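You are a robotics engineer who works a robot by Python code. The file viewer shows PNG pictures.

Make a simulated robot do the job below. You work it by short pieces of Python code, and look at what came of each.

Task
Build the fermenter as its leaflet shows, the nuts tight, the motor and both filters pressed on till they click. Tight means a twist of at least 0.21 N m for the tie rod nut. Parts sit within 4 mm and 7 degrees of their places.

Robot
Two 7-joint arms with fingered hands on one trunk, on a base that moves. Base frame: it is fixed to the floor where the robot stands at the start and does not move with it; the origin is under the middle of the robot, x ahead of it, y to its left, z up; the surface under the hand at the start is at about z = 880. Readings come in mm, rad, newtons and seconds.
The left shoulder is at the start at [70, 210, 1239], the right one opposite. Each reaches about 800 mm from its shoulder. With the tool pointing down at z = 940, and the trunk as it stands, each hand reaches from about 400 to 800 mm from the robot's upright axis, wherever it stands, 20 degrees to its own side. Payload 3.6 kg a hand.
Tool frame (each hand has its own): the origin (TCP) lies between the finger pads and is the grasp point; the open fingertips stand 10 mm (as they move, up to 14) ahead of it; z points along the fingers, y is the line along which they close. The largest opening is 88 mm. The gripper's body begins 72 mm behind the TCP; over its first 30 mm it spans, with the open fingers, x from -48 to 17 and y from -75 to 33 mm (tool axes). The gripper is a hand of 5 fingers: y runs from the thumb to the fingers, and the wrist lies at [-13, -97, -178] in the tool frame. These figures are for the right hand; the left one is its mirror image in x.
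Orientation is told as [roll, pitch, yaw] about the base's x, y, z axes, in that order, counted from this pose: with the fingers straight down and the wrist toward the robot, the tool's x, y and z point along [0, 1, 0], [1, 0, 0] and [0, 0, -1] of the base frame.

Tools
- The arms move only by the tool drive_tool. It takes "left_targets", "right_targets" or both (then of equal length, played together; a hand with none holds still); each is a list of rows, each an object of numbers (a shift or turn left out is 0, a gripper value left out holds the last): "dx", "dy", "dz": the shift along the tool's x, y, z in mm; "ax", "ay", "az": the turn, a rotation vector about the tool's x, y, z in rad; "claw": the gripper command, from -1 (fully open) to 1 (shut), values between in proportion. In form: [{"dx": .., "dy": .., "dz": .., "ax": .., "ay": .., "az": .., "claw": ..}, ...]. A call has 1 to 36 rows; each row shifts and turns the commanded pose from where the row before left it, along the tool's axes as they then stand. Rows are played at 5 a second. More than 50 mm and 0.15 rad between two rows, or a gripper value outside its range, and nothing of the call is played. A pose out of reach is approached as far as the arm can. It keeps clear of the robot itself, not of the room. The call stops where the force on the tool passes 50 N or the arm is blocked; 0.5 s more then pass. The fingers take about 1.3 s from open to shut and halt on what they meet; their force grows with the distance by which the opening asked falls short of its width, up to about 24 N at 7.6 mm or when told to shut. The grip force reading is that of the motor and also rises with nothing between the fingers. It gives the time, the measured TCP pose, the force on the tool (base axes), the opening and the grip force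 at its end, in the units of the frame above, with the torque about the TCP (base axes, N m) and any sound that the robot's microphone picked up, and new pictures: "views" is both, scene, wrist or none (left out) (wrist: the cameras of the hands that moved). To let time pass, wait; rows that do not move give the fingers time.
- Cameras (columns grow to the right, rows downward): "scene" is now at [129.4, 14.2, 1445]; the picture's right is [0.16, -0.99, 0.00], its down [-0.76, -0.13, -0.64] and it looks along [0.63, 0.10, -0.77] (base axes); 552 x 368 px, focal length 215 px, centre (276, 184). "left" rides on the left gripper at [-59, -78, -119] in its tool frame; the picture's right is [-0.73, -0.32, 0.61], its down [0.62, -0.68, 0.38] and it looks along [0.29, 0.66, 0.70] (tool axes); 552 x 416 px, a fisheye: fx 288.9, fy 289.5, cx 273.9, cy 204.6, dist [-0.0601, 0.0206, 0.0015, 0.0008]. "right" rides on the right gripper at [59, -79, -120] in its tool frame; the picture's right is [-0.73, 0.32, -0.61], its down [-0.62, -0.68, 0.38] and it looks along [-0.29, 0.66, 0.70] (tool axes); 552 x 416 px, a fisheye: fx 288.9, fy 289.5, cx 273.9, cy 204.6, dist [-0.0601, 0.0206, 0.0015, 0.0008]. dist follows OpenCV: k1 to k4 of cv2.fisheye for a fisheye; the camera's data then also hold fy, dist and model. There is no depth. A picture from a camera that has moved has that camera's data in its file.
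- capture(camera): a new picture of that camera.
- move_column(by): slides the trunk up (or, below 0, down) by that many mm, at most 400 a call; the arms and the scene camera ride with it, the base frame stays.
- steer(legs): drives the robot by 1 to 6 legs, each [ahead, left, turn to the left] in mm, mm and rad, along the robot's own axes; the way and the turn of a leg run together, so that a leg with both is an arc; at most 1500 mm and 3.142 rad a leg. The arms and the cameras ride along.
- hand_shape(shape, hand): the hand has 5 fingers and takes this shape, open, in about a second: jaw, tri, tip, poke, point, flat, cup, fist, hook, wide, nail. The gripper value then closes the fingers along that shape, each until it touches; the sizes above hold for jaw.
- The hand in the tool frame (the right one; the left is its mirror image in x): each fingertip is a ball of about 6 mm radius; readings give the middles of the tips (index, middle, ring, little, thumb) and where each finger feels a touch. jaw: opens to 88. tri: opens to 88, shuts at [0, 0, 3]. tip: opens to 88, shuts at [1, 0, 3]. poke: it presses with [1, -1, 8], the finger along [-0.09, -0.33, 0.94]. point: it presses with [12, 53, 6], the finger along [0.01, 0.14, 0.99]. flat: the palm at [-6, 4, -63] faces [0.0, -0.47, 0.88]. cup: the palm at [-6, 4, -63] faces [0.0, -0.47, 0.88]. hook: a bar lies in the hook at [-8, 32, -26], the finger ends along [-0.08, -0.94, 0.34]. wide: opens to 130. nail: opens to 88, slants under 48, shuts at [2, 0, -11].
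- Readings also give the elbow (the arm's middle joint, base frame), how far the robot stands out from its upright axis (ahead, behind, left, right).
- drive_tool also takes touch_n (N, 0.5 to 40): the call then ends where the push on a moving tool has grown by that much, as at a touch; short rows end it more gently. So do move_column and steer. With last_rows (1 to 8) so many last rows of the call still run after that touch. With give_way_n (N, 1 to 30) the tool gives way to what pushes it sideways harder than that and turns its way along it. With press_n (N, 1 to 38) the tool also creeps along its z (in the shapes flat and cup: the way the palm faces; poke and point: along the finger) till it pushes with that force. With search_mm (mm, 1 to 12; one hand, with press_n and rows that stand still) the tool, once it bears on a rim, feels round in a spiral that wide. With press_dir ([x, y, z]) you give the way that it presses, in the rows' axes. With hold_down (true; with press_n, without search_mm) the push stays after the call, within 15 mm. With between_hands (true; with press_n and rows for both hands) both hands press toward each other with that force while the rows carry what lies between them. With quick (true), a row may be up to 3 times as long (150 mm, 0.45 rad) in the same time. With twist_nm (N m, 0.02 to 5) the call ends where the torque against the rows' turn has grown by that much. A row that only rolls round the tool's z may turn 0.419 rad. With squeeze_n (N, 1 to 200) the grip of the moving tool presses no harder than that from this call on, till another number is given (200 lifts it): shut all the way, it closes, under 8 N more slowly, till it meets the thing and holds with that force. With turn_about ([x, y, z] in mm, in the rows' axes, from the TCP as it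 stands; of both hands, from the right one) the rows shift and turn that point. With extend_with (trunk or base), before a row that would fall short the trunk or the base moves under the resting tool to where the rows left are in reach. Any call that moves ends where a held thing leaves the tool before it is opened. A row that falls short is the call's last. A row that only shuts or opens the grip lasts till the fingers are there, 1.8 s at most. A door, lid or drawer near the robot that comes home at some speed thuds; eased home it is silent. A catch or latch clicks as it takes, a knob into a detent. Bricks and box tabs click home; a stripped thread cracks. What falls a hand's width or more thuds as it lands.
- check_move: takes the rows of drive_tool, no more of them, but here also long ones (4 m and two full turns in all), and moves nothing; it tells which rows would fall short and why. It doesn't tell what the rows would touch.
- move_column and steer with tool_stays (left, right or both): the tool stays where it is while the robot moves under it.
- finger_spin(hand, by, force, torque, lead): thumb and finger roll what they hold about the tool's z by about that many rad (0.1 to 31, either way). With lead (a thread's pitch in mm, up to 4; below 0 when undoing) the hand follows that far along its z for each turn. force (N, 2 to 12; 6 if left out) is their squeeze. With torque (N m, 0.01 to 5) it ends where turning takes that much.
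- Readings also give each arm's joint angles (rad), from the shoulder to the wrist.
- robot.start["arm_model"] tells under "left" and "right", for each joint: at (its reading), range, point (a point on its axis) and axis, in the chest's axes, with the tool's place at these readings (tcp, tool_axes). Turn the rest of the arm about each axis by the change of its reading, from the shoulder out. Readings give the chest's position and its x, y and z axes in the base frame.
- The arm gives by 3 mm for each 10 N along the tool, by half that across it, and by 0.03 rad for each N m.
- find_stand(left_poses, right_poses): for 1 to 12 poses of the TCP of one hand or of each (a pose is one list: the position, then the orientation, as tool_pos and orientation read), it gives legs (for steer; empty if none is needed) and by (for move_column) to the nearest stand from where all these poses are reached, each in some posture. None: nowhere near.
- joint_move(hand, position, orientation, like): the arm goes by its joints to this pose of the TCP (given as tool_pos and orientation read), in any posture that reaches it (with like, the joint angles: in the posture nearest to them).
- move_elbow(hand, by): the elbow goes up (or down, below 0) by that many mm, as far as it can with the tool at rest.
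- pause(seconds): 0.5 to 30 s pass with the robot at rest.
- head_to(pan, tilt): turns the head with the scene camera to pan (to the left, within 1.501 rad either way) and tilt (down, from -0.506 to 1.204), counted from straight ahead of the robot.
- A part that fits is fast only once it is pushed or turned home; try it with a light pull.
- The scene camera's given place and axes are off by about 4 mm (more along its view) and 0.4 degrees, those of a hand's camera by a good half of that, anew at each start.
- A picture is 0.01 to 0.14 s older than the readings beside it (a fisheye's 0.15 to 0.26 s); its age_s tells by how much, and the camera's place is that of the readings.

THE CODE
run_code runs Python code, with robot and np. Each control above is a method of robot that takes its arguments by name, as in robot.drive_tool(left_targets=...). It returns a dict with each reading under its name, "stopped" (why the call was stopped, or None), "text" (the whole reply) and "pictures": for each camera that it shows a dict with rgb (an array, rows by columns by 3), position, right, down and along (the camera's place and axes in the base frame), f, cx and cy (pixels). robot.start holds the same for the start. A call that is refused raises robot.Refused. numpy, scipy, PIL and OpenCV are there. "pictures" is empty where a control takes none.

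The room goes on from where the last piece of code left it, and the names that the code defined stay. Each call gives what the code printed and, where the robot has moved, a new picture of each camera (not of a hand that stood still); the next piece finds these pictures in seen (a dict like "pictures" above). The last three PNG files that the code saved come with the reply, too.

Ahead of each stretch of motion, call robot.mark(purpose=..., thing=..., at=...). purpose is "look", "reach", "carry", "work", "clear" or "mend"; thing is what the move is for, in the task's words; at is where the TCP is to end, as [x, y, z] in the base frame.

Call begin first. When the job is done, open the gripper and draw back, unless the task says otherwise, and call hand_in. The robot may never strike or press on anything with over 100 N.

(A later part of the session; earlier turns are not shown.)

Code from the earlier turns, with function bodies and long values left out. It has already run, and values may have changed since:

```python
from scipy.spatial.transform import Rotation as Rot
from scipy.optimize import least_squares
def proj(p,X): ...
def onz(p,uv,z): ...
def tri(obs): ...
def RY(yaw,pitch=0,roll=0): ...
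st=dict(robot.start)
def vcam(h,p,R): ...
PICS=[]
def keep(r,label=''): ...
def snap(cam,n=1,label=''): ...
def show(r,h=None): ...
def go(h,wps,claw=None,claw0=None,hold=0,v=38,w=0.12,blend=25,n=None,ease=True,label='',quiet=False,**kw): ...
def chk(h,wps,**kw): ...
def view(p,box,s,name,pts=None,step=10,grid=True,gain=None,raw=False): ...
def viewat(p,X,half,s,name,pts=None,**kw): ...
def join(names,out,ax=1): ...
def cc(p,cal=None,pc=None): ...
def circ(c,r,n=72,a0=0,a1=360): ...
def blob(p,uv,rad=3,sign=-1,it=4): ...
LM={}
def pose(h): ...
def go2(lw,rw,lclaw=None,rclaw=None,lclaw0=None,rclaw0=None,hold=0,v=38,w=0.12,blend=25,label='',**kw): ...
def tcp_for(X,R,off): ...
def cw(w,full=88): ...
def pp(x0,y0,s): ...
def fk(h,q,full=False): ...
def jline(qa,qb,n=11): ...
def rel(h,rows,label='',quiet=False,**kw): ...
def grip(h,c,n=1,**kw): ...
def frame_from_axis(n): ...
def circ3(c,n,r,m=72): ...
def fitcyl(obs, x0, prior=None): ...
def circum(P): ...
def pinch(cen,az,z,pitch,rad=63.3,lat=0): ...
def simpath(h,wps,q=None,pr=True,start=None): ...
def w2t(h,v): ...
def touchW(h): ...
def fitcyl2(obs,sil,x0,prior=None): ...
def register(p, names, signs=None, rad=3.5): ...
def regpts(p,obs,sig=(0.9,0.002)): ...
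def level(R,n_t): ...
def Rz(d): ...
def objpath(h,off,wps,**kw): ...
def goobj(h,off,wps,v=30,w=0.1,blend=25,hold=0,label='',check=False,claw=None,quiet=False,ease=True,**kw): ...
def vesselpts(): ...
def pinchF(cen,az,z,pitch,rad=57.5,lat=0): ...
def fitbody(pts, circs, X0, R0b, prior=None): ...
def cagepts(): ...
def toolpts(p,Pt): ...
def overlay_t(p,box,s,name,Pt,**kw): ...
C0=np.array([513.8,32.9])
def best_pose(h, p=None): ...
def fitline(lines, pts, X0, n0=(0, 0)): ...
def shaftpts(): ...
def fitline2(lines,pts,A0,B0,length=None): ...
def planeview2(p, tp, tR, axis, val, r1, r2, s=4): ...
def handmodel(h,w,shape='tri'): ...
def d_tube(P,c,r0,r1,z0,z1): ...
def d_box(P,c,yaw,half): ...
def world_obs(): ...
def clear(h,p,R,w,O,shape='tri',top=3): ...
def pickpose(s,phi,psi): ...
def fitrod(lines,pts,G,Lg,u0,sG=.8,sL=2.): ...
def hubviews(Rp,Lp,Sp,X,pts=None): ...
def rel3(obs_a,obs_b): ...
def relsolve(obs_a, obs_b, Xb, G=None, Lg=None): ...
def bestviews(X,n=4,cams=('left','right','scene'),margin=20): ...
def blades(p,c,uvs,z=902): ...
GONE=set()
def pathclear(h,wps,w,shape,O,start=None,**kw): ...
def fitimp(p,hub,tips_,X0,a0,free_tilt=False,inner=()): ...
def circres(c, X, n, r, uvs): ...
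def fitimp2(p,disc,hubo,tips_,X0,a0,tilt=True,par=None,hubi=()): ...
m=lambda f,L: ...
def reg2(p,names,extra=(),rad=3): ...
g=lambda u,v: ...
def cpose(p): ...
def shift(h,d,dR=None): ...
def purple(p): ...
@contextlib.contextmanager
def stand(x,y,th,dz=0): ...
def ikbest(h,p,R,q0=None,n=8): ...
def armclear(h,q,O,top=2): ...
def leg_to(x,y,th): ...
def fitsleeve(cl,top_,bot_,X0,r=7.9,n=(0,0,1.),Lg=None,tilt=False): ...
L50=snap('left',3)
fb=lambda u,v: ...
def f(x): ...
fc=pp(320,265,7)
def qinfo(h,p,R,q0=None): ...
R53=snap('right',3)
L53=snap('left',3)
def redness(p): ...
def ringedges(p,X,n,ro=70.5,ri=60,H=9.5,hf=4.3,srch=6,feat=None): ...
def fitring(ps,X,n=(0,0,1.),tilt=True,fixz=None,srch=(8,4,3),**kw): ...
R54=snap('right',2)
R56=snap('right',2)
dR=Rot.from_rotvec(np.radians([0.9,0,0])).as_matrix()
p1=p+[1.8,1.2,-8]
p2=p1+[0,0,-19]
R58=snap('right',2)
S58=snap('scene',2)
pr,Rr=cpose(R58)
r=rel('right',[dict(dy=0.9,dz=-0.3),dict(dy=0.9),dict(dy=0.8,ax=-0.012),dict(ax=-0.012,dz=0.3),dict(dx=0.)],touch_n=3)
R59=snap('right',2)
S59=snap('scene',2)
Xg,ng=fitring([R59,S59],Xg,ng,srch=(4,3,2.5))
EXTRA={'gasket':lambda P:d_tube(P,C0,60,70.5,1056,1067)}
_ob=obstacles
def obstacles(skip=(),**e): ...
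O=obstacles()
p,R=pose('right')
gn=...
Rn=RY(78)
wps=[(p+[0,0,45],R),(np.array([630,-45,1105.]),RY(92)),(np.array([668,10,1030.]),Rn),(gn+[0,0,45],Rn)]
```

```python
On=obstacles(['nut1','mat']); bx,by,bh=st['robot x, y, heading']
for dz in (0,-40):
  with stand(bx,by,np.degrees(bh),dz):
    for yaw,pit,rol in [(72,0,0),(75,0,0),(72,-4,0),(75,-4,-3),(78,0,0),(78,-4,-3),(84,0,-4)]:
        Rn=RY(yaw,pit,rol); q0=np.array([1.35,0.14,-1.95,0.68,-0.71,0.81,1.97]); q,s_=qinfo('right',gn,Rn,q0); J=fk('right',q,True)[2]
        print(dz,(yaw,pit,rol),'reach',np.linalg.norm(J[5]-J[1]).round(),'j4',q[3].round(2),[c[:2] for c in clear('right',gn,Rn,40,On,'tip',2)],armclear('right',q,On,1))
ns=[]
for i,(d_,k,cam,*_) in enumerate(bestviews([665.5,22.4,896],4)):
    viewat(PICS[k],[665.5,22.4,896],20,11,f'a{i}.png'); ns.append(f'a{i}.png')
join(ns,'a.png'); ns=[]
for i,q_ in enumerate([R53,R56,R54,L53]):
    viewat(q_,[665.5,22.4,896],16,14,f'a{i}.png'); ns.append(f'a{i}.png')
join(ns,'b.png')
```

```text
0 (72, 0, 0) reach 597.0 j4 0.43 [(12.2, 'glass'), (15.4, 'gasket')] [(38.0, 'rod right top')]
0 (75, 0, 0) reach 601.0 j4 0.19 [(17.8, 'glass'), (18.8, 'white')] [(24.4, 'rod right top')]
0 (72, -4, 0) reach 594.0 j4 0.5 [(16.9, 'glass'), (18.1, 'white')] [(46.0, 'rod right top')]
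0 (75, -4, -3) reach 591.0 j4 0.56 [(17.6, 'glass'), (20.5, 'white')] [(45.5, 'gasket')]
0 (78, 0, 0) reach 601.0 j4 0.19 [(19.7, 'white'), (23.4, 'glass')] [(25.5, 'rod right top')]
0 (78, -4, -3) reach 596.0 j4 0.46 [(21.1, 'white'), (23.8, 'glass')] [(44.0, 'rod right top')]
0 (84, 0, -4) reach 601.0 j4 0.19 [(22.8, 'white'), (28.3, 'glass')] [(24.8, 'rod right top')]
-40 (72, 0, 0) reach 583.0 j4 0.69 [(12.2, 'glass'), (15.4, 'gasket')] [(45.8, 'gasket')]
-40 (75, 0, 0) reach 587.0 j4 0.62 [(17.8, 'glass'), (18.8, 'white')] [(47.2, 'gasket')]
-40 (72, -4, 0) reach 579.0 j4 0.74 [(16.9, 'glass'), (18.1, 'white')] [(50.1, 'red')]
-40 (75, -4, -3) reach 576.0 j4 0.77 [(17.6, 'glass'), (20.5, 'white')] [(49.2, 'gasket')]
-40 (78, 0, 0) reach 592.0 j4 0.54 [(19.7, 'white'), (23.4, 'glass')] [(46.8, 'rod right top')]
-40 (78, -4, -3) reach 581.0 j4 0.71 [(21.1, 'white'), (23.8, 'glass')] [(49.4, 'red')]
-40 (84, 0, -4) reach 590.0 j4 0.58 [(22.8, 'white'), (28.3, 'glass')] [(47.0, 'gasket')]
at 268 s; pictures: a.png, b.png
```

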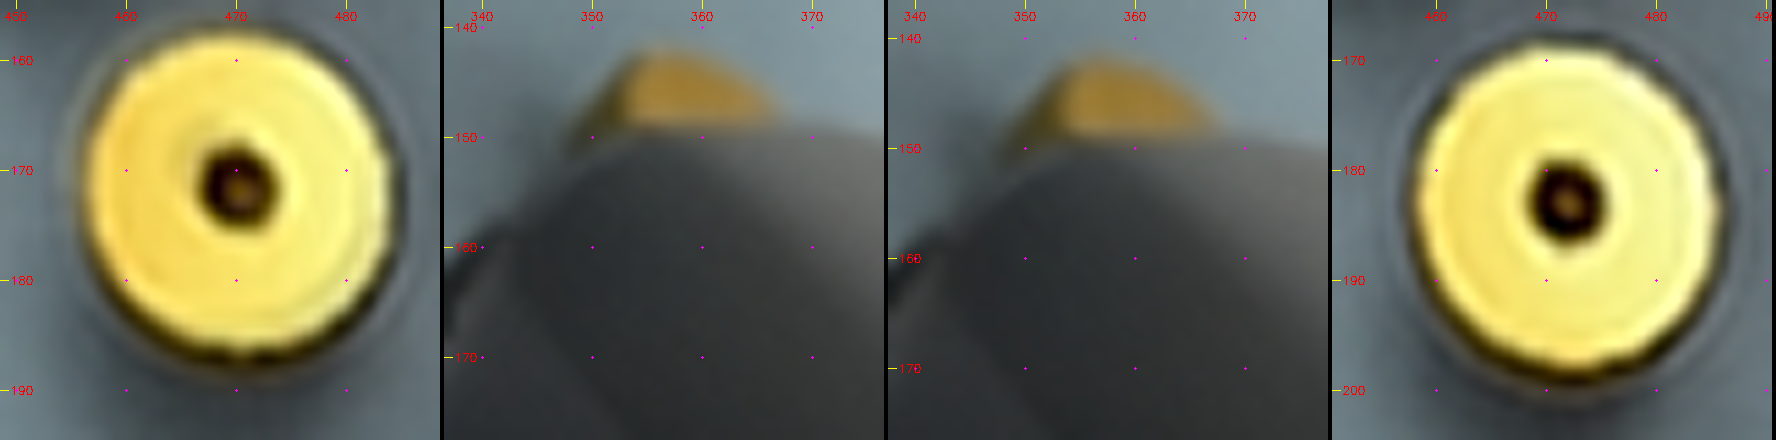

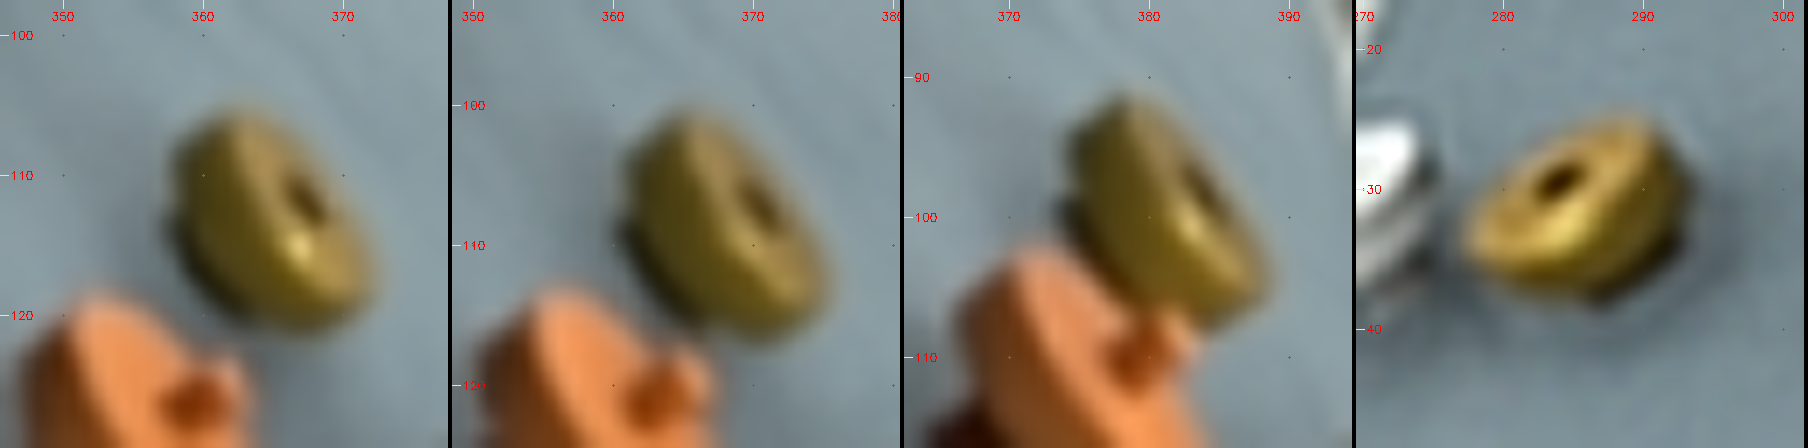

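```python
p,R=pose('right'); Rn=RY(78,-1,0)
robot.mark(purpose='clear',thing='gasket',at=(p+[0,0,45]).tolist())
r=rel('right',[dict(claw=cw(24))])
robot.mark(purpose='reach',thing='first tie rod nut',at=gn.tolist())
wps=[(p+[0,0,48],R),(np.array([632,-45,1108.]),RY(92)),(np.array([670,12,1040.]),Rn),(gn+[0,0,85],Rn)]
r=go('right',wps,v=30,blend=14)
r=keep(robot.hand_shape(shape='tip',hand='right'))
R60=snap('right',2); S60=snap('scene',3); L60=snap('left',2)
reg2(S60,['nut2','nut3'],[('rod far top',(295,163.3)),('rod left top',(260.4,192.4))],rad=2.2)
Xg,ng=fitring([S60],Xg,ng,srch=(3,2.5))
viewat(S60,np.r_[C0,1070],35,12,'a1.png',circ(np.r_[C0,1066],70.5,60)); viewat(L60,LM['plate hub'],105,4,'a2.png',np.array([LM[k] for k in('plate hub','hole far','hole left','hole right')])); join(['a1.png','a2.png'],'a.png')
```

```text
right pos [536.2, -24.2, 1066.6] ori [  0.   -1.9 107.8] F [-0.5, 0.5, 0.9] T [-0.01, -0.02, 0.01] w 23.8 gf 0.1
t 270.8 stopped: None ["right joints allow a turn about the tool's z of: [0.698, -0.698]"]
right pos [666.5, 23.7, 987.0] ori [ 0.2 -1.1 78.3] F [0.2, 0.1, 0.0] T [0.02, 0.01, -0.03] w 24.0 gf 0.1
t 274.0 stopped: None ["right joints allow a turn about the tool's z of: [0.524, -0.175]"]
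reg scene [ 0.3  -0.03 -0.21] [-0.01 -0.01  0.01] res [-0.2  0.  -0.2  0.1  0.4  0.2  0.1 -0.2]
ring [ 517.3   34.7 1062.6] tilt [ 0.6 -0.2] n [176] mad 0.23
at 278 s; pictures: scene, right, a.png
```

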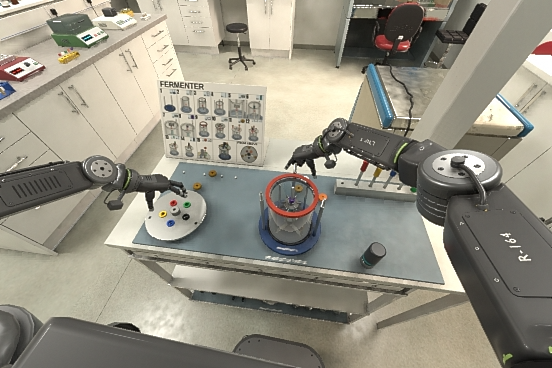

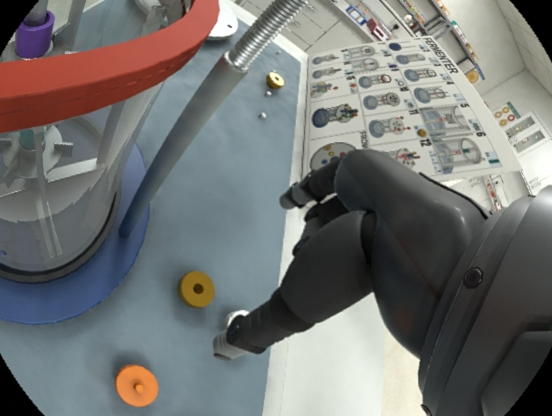

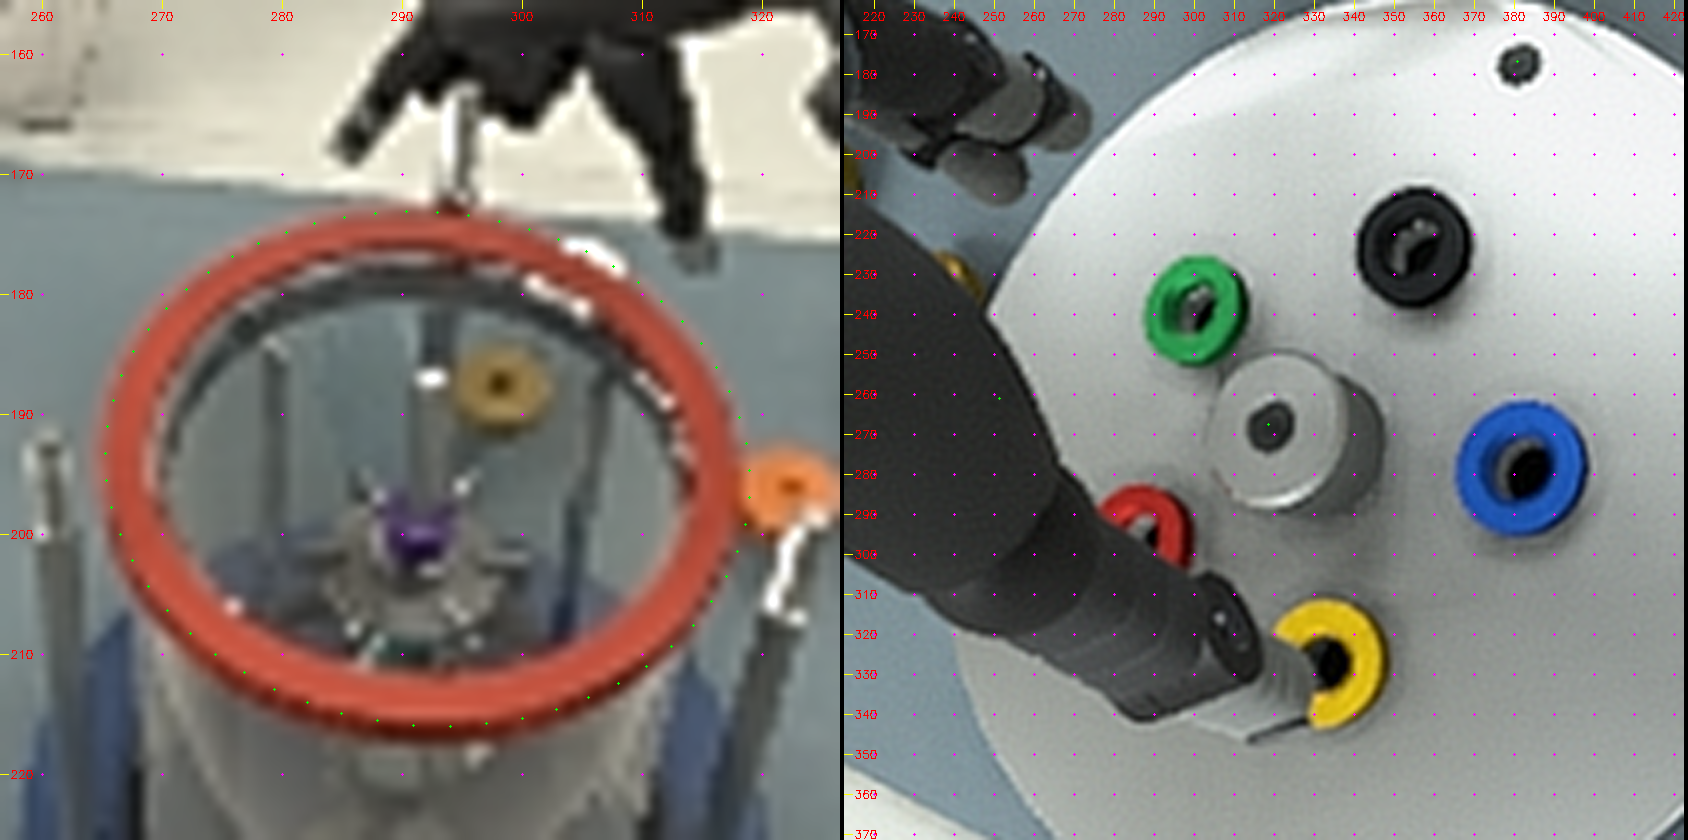

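```python
robot.mark(purpose='reach',thing='lid and first tie rod nut',at=gn.tolist())
r=keep(robot.move_column(by=-40)); show(r)
R61=snap('right',3); L61=snap('left',3)
viewat(R61,LM['nut1'],40,10,'a1.png',np.array([LM['nut1']])); viewat(L61,LM['plate hub'],50,8,'a2.png',np.array([LM['plate hub']])); join(['a1.png','a2.png'],'a.png')
print(cpose(R61)[0],cpose(L61)[0])
```

```text
left pos [480.7, 406.8, 932.0] ori [ -0.2  -0.2 -44.9] F [-0.5, -0.3, 1.0] T [-0.03, 0.03, 0.01] w 82.0 gf 0.1
right pos [665.1, 22.6, 947.8] ori [ 0.1 -1.1 78.3] F [-0.1, 0.2, 0.3] T [0.01, 0.0, 0.01] w 78.3 gf 0.1
t 279.3 stopped: None []
[666.78  22.28 948.88] [481.01 408.95 933.25]
at 282 s; pictures: scene, right, left, a.png
```

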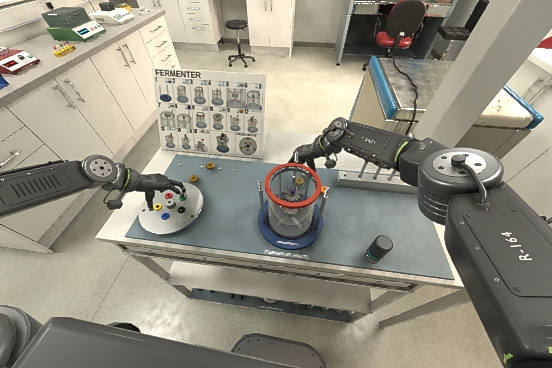

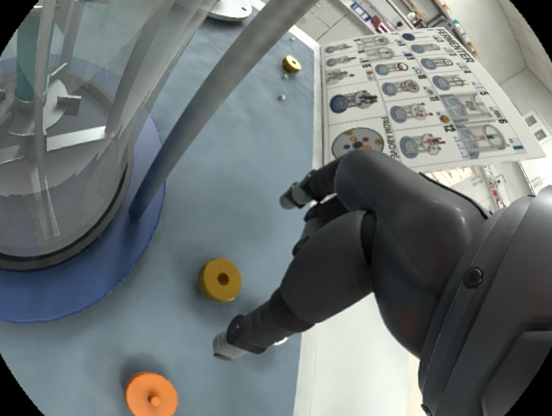

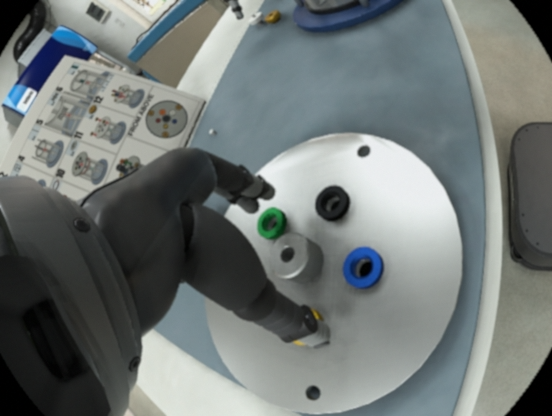

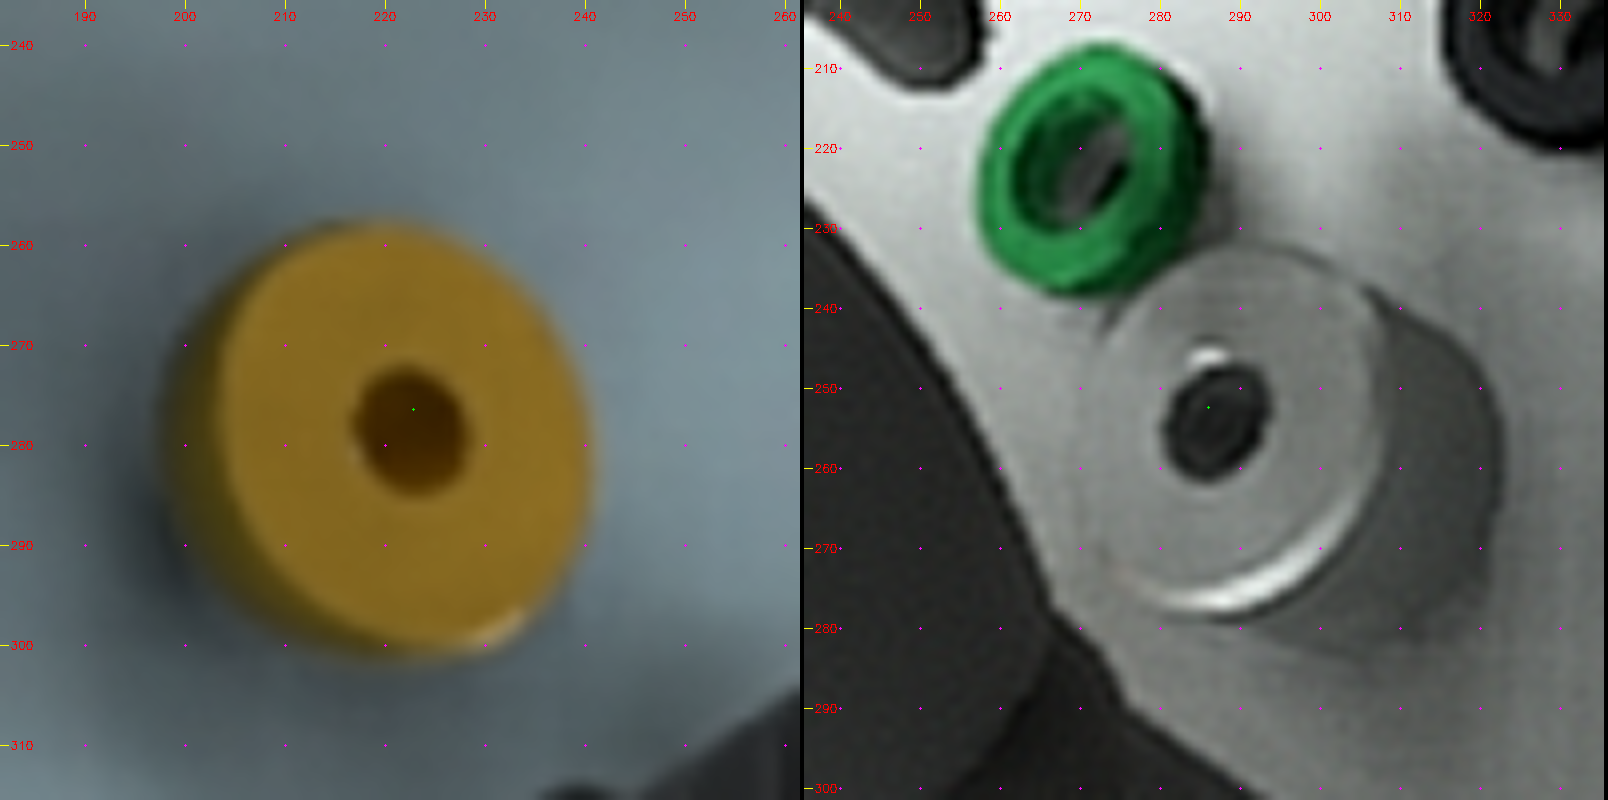

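```python
view(L61,(250,130,400,300),6,'a1.png'); view(L61,(285,365,345,416),8,'a2.png'); view(L60,(315,360,375,410),8,'a3.png'); join(['a2.png','a3.png'],'a4.png',ax=0); join(['a1.png','a4.png'],'a.png')
```

```text
at 282 s; pictures: a.png
```

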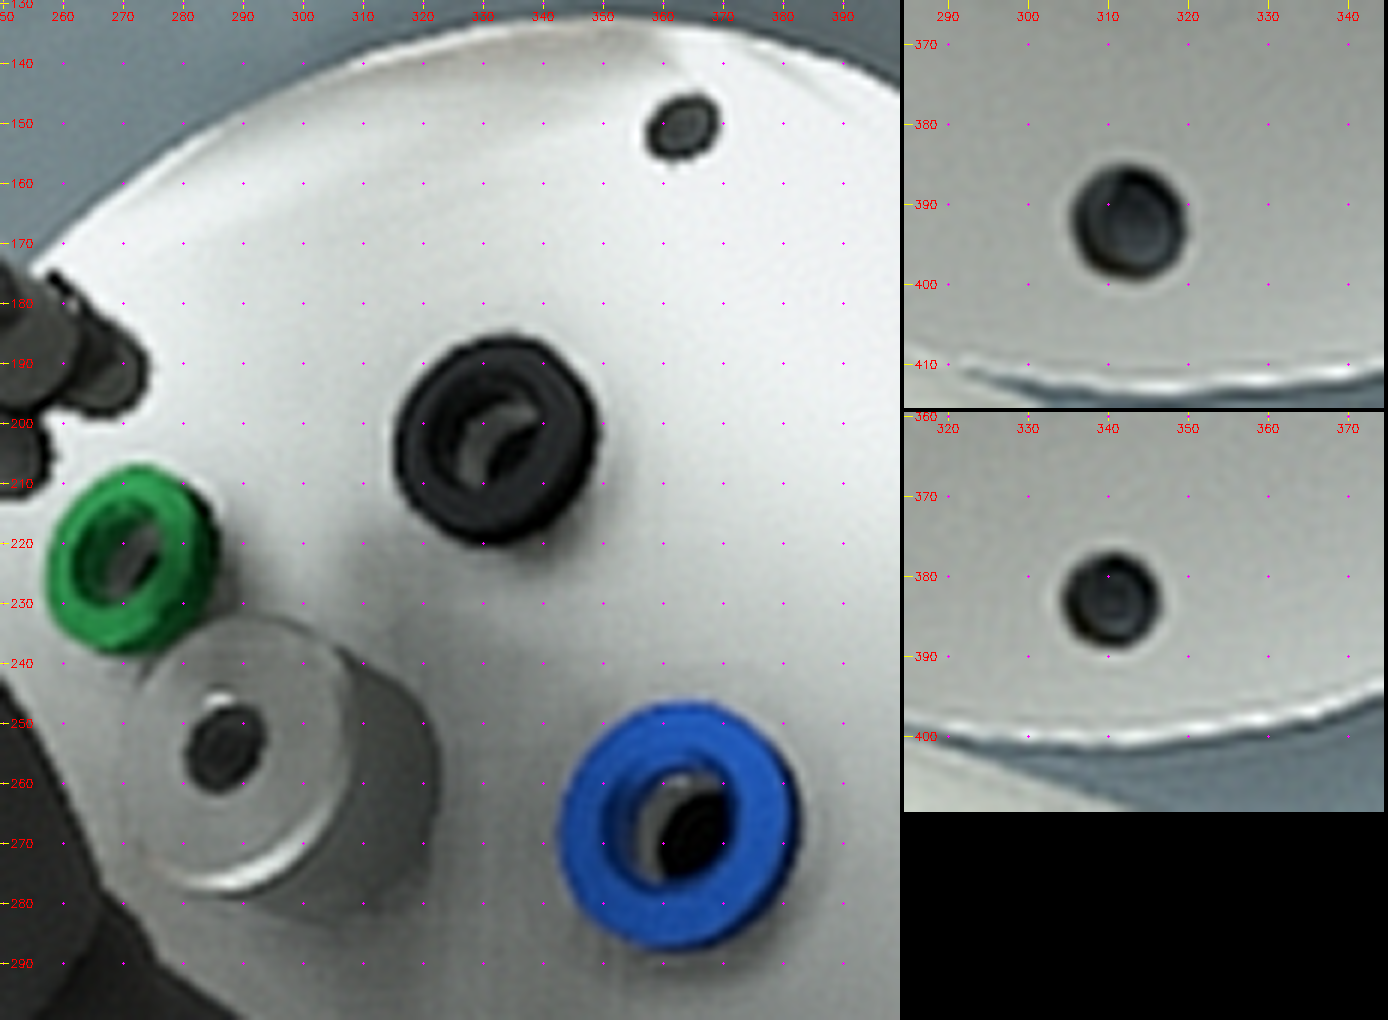

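```python
def lidmodel(par):
    Rh,aL,aR,hh,Rp,hp=par; P={}
    for k,a in (('far',0),('left',aL),('right',aR)): P[k]=np.array([Rh*np.cos(np.radians(a)),Rh*np.sin(np.radians(a)),0])
    for k,a in (('green',-36),('black',-108),('blue',180),('yellow',108),('red',36)): P[k]=np.array([Rp*np.cos(np.radians(a)),Rp*np.sin(np.radians(a)),hp])
    P['hub']=np.array([0,0,hh]); return P
o61=dict(hub=(287,254),right=(363.2,150.6),left=(312.7,392.2),green=(269.3,221.7),black=(329.8,201.2),blue=(360.9,266.8))
o60=dict(hub=(319,268.3),right=(381.2,177.5),left=(340.4,383),green=(298.8,238.3),black=(353.3,222.3),blue=(381,278.3))
o50={k:fc(*uv) for k,uv in dict(green=(436,450),black=(703,390),blue=(820,623),yellow=(605,830),red=(370,713),hub=(583,595),far=(144,543),right=(818,185)).items()}
def f(x):
    P=lidmodel(x[:6]); out=[]
    for i,(p_,o_) in enumerate(((L61,o61),(L60,o60),(L50,o50))):
        t=x[7+3*i:10+3*i]; c=cc(p_)
        for k,uv in o_.items(): out+=list(proj(c,t+Rz(x[6])@P[k])[0]-uv)
        out.append((t[2]-909)*.5)
    return np.array(out)
s=least_squares(f,np.r_[83,110,-110,20,40.5,7,3.3,[481,406,909]*3]); print(s.x.round(2),s.fun.round(1)); LPAR=s.x[:6]; LID=lidmodel(LPAR)
rods=np.array([LM[k] for k in('rod far top','rod left top','rod right top')])
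s2=least_squares(lambda x:np.concatenate([(np.r_[x[:2],0]+Rz(x[2])@LID[k])[:2]-r_[:2] for k,r_ in zip(('far','left','right'),rods)]),[513,32,3]); print('target',s2.x,s2.fun.round(1))
pl,Rl=cpose(L61); t61=s.x[7:10]; print('hub in tool',Rl.T@(t61+[0,0,LPAR[3]]-pl))
Xn,e=tri([(cc(R61),(222.7,278.6)),(cc(R60),blob(R60,proj(cc(R60),LM['nut1'])[0],5))]); print(Xn,e); Xn=onz(cc(R61),(222.7,278.6),905.7); print(Xn, [np.linalg.norm(onz(cc(R61),uv,905.7)-Xn).round(1) for uv in [(241.3,282),(220,257.3),(203.3,278),(225,300.5)]])
```

```text
[  82.87  110.38 -109.85   19.62   40.83    5.55    3.28  480.31  407.07  909.43  480.72  406.7   909.39  481.89  405.45  908.61] [-0.  -0.2  0.   0.3 -0.1  0.1 -0.2  0.1  0.3  0.2 -0.  -0.3  0.2  0.1 -0.1 -0.1  0.   0.1  0.1 -0.   0.1  0.2  0.1 -0.3 -0.1  0.2 -0.1 -0.2  0.1 -0.2 -0.1
  0.   0.   0.3 -0.1  0.   0.1  0.2  0.  -0.1  0.1 -0.2 -0.2]
target [513.26  32.19   3.14] [-0.1 -0.   0.1 -0.5  0.   0.6]
hub in tool [-1.81  0.81  4.21]
[660.78  16.52 916.24] [[-0.0, -0.0], [0.0, 0.0]]
[665.55  20.72 905.7 ] [np.float64(14.4), np.float64(14.5), np.float64(14.1), np.float64(14.7)]
at 282 s; pictures: none, as the robot has not moved
```

```python
dl=Rl@np.array([-1.8,0.8,9.6]); pr,Rr=cpose(R61); dr=np.array([665.5,20.7,899.8])-(pr+Rr@np.array([0.3,0.5,4.3])); print(dl,dr)
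r=go2([shift('left',dl*[1,1,.1]),shift('left',dl)],[shift('right',dr*[1,1,.6]),shift('right',dr)],lclaw=cw(37),rclaw=cw(42),v=9,blend=4)
print(r.get('left_touch'),r.get('right_touch'))
R62=snap('right',2); L62=snap('left',2)
view(R62,(206,205,316,315),8,'a1.png'); view(L62,(226,195,336,305),8,'a2.png'); join(['a1.png','a2.png'],'a.png')
```

```text
[-0.7  -1.89 -9.59] [ -1.1   -2.22 -44.79]
left pos [481.1, 405.7, 922.8] ori [ -0.3  -0.2 -44.9] F [-0.3, -0.1, 0.4] T [-0.05, 0.01, -0.01] w 37.1 gf 0.0
right pos [665.9, 21.4, 902.6] ori [ 0.2 -1.1 78.4] F [0.1, -0.7, 0.5] T [0.01, -0.03, -0.01] w 41.8 gf 0.0
t 285.3 stopped: None ["left joints allow a turn about the tool's z of: [1.571, -0.175]", "right joints allow a turn about the tool's z of: [0.524, 0.0]"]
None None
at 285 s; pictures: scene, right, left, a.png
```

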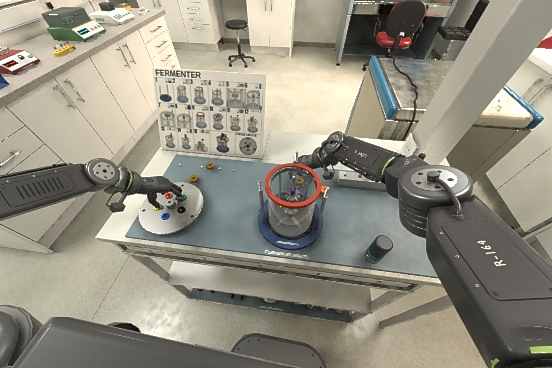

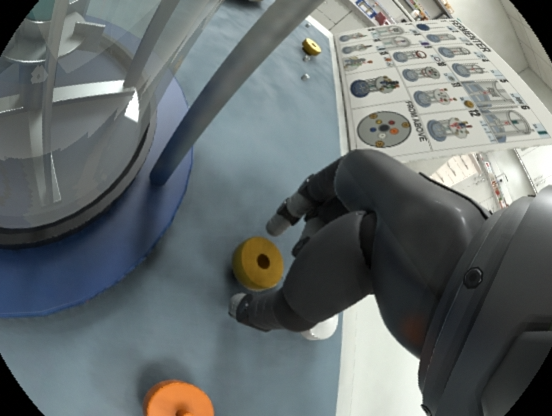

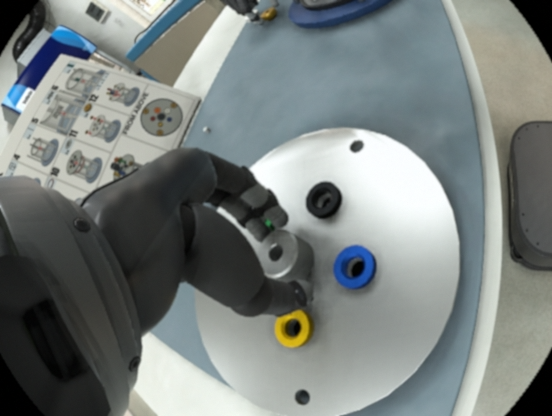

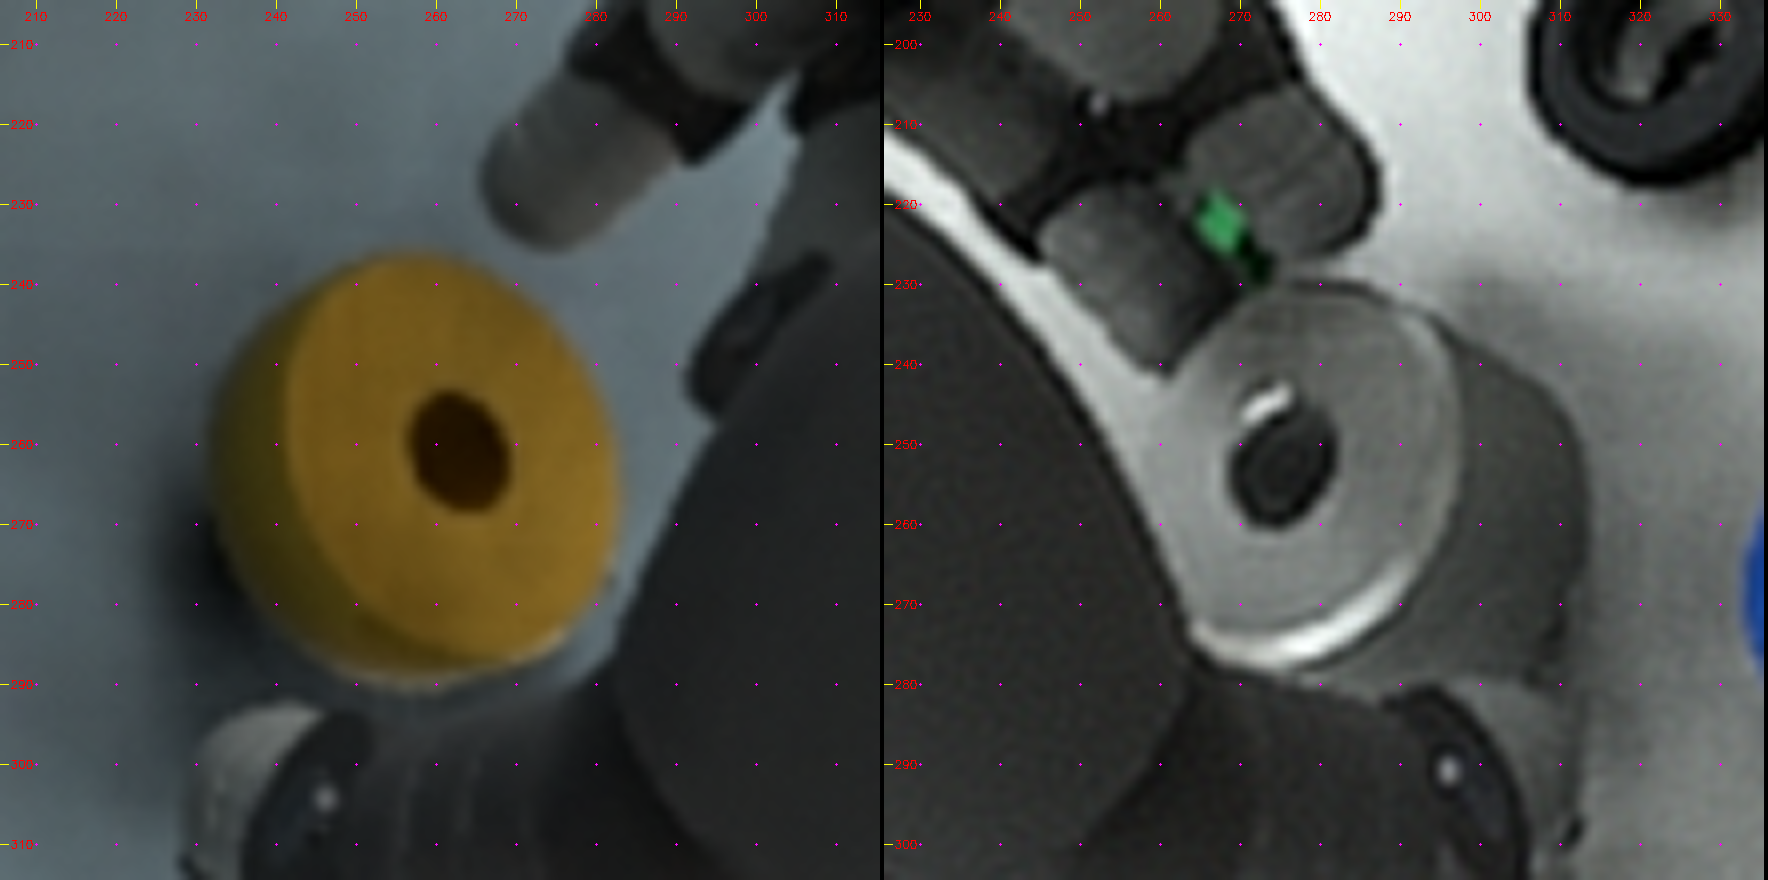

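```python
fr=pp(206,205,8); pr,Rr=cpose(R62)
top_=m(fr,[(285,430),(300,345),(345,278),(415,250),(490,272),(565,345),(612,450),(617,540),(590,615),(520,662),(440,655),(350,595),(300,510)]); bot_=m(fr,[(210,440),(225,370),(225,550),(280,630),(350,675)])
Xn,Ln,_=fitsleeve(cc(R62),top_,bot_,[665,21,906],r=14.4); print(Rr.T@(Xn-pr), Rr.T@(onz(cc(R62),(263,260.8),905.7)-pr))
pl,Rl=cpose(L62); print(Rl.T@(onz(cc(L62),(275.3,251.8),929)-pl), st['left_fingertips'],st['right_fingertips'])
```

```text
[665.91  21.15 901.35   9.65   0.     0.  ] 0.47
[-1.03  1.06  2.32] [ 1.37 -1.39 -2.07]
[-1.02 -0.95 -7.14] [[-6.1, 25.2, 3.0], [8.1, 24.6, 3.6], [21.5, -5.9, -46.5], [30.7, -7.5, -51.9], [0.2, -24.8, 2.2]] [[0.0, 26.2, 3.9], [-8.4, -3.1, -39.3], [-20.3, -4.9, -47.2], [-31.1, -6.7, -52.7], [-0.3, -27.1, 3.5]]
at 285 s; pictures: none, as the robot has not moved
```

```python
GONE.add('nut1')
r=rel('right',[dict(dx=0.5,dy=-0.6,claw=1)],squeeze_n=9); print(r['right_fingertips'],r.get('right_touch'))
p,R=pose('right')
Robs=RY(95,-22,0); pobs=np.array([610,-130,975.])
wps=[(p+[1,-2,25],R),(np.array([655,-45,960.]),RY(84,-8,0)),(pobs,Robs)]
O=obstacles(); pathclear('right',wps,29,'tip',O,blend=12); q=simpath('right',wps); print(armclear('right',q,O))
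vc=vcam('right',pobs,Robs); print(proj(vc,np.array([LM[k] for k in('rod left top','rod right top','rod far top','shaft')])))
```

```text
right pos [664.5, 20.5, 903.4] ori [ 0.1 -1.  78.3] F [-0.6, -0.4, -0.5] T [0.01, 0.03, -0.02] w 24.6 gf 9.1
t 287.7 stopped: None ["right joints allow a turn about the tool's z of: [0.524, 0.0]"]
[[-0.7, 17.3, 2.6], [-6.3, -1.4, -48.7], [-20.3, -4.7, -53.9], [-30.2, -5.6, -58.6], [0.1, -19.4, 2.4]] [[-0.2, 14.0, 3.1], None, None, None, [0.3, -14.8, 1.6]]
   red (11.5, 17, [636, -81, 966], [-13, -56, -120])
   mat (13.0, 0, [665, 20, 907], [0, -20, 2])
   white (22.5, 0, [665, 20, 907], [-23, 14, -33])
   gasket (22.9, 2, [665, 18, 922], [66, -85, -130])
   glass (26.7, 0, [665, 20, 907], [66, -85, -129])
[666.  18. 928.] [ 1.41  0.11 -1.96  0.69 -0.7   0.79  2.  ] 0.0 0.0 elbow [ 416. -211. 1208.] cam [ 592.  -49. 1047.]
[655. -45. 960.] [ 1.43  0.37 -1.86  0.92 -0.65  0.86  1.81] 0.0 0.0 elbow [ 408. -291. 1219.] cam [ 586. -133. 1067.]
[ 610. -130.  975.] [ 1.32  0.64 -1.68  1.01 -0.49  1.14  1.43] 0.0 0.0 elbow [ 372. -366. 1199.] cam [ 561. -252. 1056.]
[(32.6, 'black'), (39.1, 'blue')]
[[286.48  13.24]
 [275.5  -22.27]
 [364.54  77.19]
 [301.71  23.39]]
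at 288 s; pictures: scene, right
```

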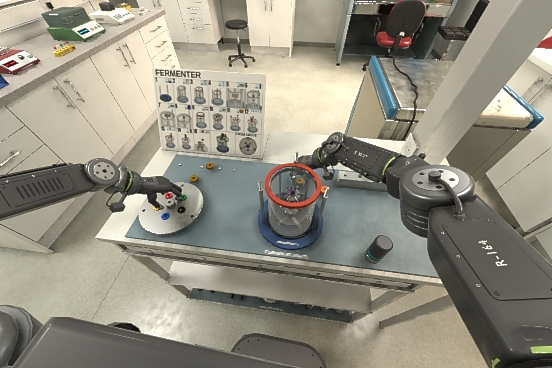

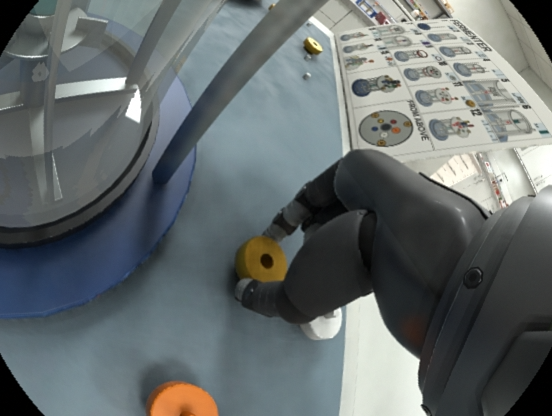

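```python
Robs=RY(85,-22,0); pobs=np.array([570,-135,1022.])
wps=[(p+[2,-3,45],R),(np.array([640,-50,1015.]),RY(78,-8,0)),(pobs,Robs)]
O=obstacles(); pathclear('right',wps,29,'tip',O,blend=14); q=simpath('right',wps); print(armclear('right',q,O))
vc=vcam('right',pobs,Robs); print(proj(vc,np.array([LM[k] for k in('rod left top','rod right top','rod far top','shaft')])))
print(clear('right',pobs,Robs,29,{'lid':lambda P:d_tube(P,C0,0,98,1050,1200)},'tip'))
```

```text
mat (12.9, 0, [665, 20, 907], [0, -20, 2])
   gasket (22.2, 2, [665, 19, 922], [66, -85, -130])
   white (22.4, 0, [665, 20, 907], [-23, 14, -33])
   glass (26.6, 0, [665, 20, 907], [66, -85, -129])
   ring (33.9, 3, [666, 19, 930], [66, -85, -129])
[666.  18. 948.] [ 1.46  0.13 -1.97  0.75 -0.71  0.79  2.04] 0.0 0.0 elbow [ 419. -219. 1222.] cam [ 593.  -50. 1067.]
[ 640.  -50. 1015.] [ 1.61  0.5  -1.95  1.23 -0.7   0.71  2.06] 0.0 0.0 elbow [ 399. -330. 1267.] cam [ 563. -130. 1122.]
[ 570. -135. 1022.] [ 1.44  0.91 -1.76  1.51 -0.54  0.81  1.68] 0.0 0.0 elbow [ 327. -432. 1236.] cam [ 501. -247. 1103.]
[(110.2, 'black'), (120.1, 'blue')]
[[257.53  36.67]
 [253.35  41.11]
 [337.44 113.62]
 [275.93  62.76]]
[(45.3, 'lid', [6, 38, -28])]
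at 288 s; pictures: none, as the robot has not moved
```

```python
robot.mark(purpose='carry',thing='first tie rod nut',at=pobs.tolist())
r=go('right',wps,v=28,blend=14)
robot.mark(purpose='carry',thing='lid',at=[513.3,32.2,1088])
r=rel('left',[dict(dx=-0.4,dy=-0.5,claw=1)],squeeze_n=200); print(r['left_fingertips'],r.get('left_touch'))
L63=snap('left',2)
r=go('left',[shift('left',[0,0,30])],v=7,hold=2); print(r['left_fingertips'],r.get('left_touch'),r.get('left_mean force'))
L64=snap('left',2); R64=snap('right',2); S64=snap('scene',2)
```

```text
right pos [568.7, -134.6, 1021.8] ori [ -0.1 -22.1  85. ] F [0.6, -1.4, -0.2] T [0.03, 0.0, 0.02] w 24.7 gf 9.4
t 291.2 stopped: None ["right joints allow a turn about the tool's z of: [0.873, -0.873]"]
left pos [480.7, 405.8, 923.1] ori [ -0.2  -0.2 -44.9] F [2.4, 0.1, 0.0] T [-0.02, -0.01, 0.07] w 18.0 gf 24.9
t 293.0 stopped: None ["left joints allow a turn about the tool's z of: [1.571, -0.175]"]
[[-8.6, 15.0, 2.8], [8.4, 16.8, 3.2], [21.2, -5.1, -52.2], [30.1, -6.7, -56.4], [-1.3, -15.1, 2.7]] [[-7.0, 12.9, 3.4], [6.5, 14.5, 4.2], None, None, [-1.0, -11.6, 2.2]]
left pos [479.2, 405.5, 953.4] ori [ -0.3  -0.1 -44.9] F [-0.5, -0.5, -6.5] T [0.01, 0.02, 0.01] w 17.8 gf 24.1
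t 295.5 stopped: None ["left joints allow a turn about the tool's z of: [1.047, -0.349]"]
[[-6.9, 15.3, 2.6], [7.1, 16.5, 3.9], [21.7, -3.8, -55.8], [31.3, -4.6, -59.8], [0.3, -16.3, 1.8]] [[-6.9, 12.5, 2.9], [6.4, 13.5, 2.8], None, None, [0.5, -12.4, 2.5]] [-0.1, 0.1, -6.5]
at 295 s; pictures: scene, right, left
```

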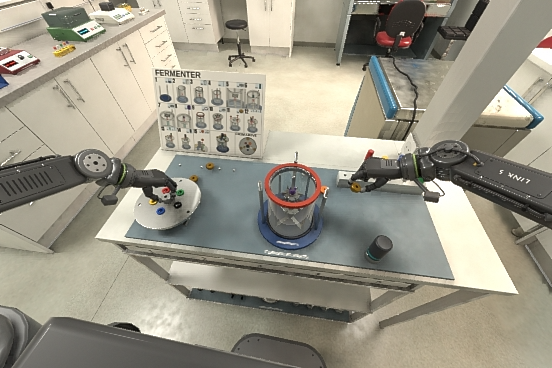

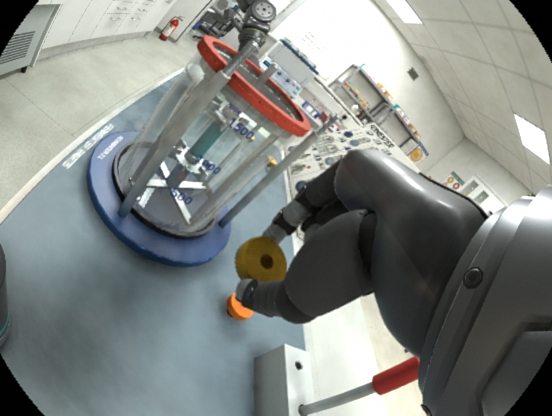

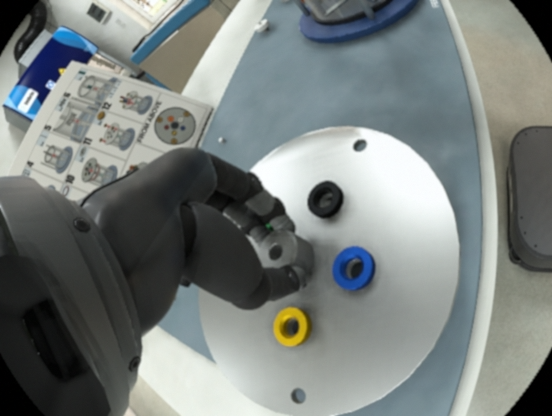

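```python
view(L64,(255,130,385,416),5,'a1.png'); view(L64,(255,130,385,295),8,'a2.png'); 
view(L64,(255,130,385,295),6,'a1.png'); view(L64,(262,300,332,410),9,'a2.png'); join(['a1.png','a2.png'],'a.png')
```

```text
at 295 s; pictures: a.png
```

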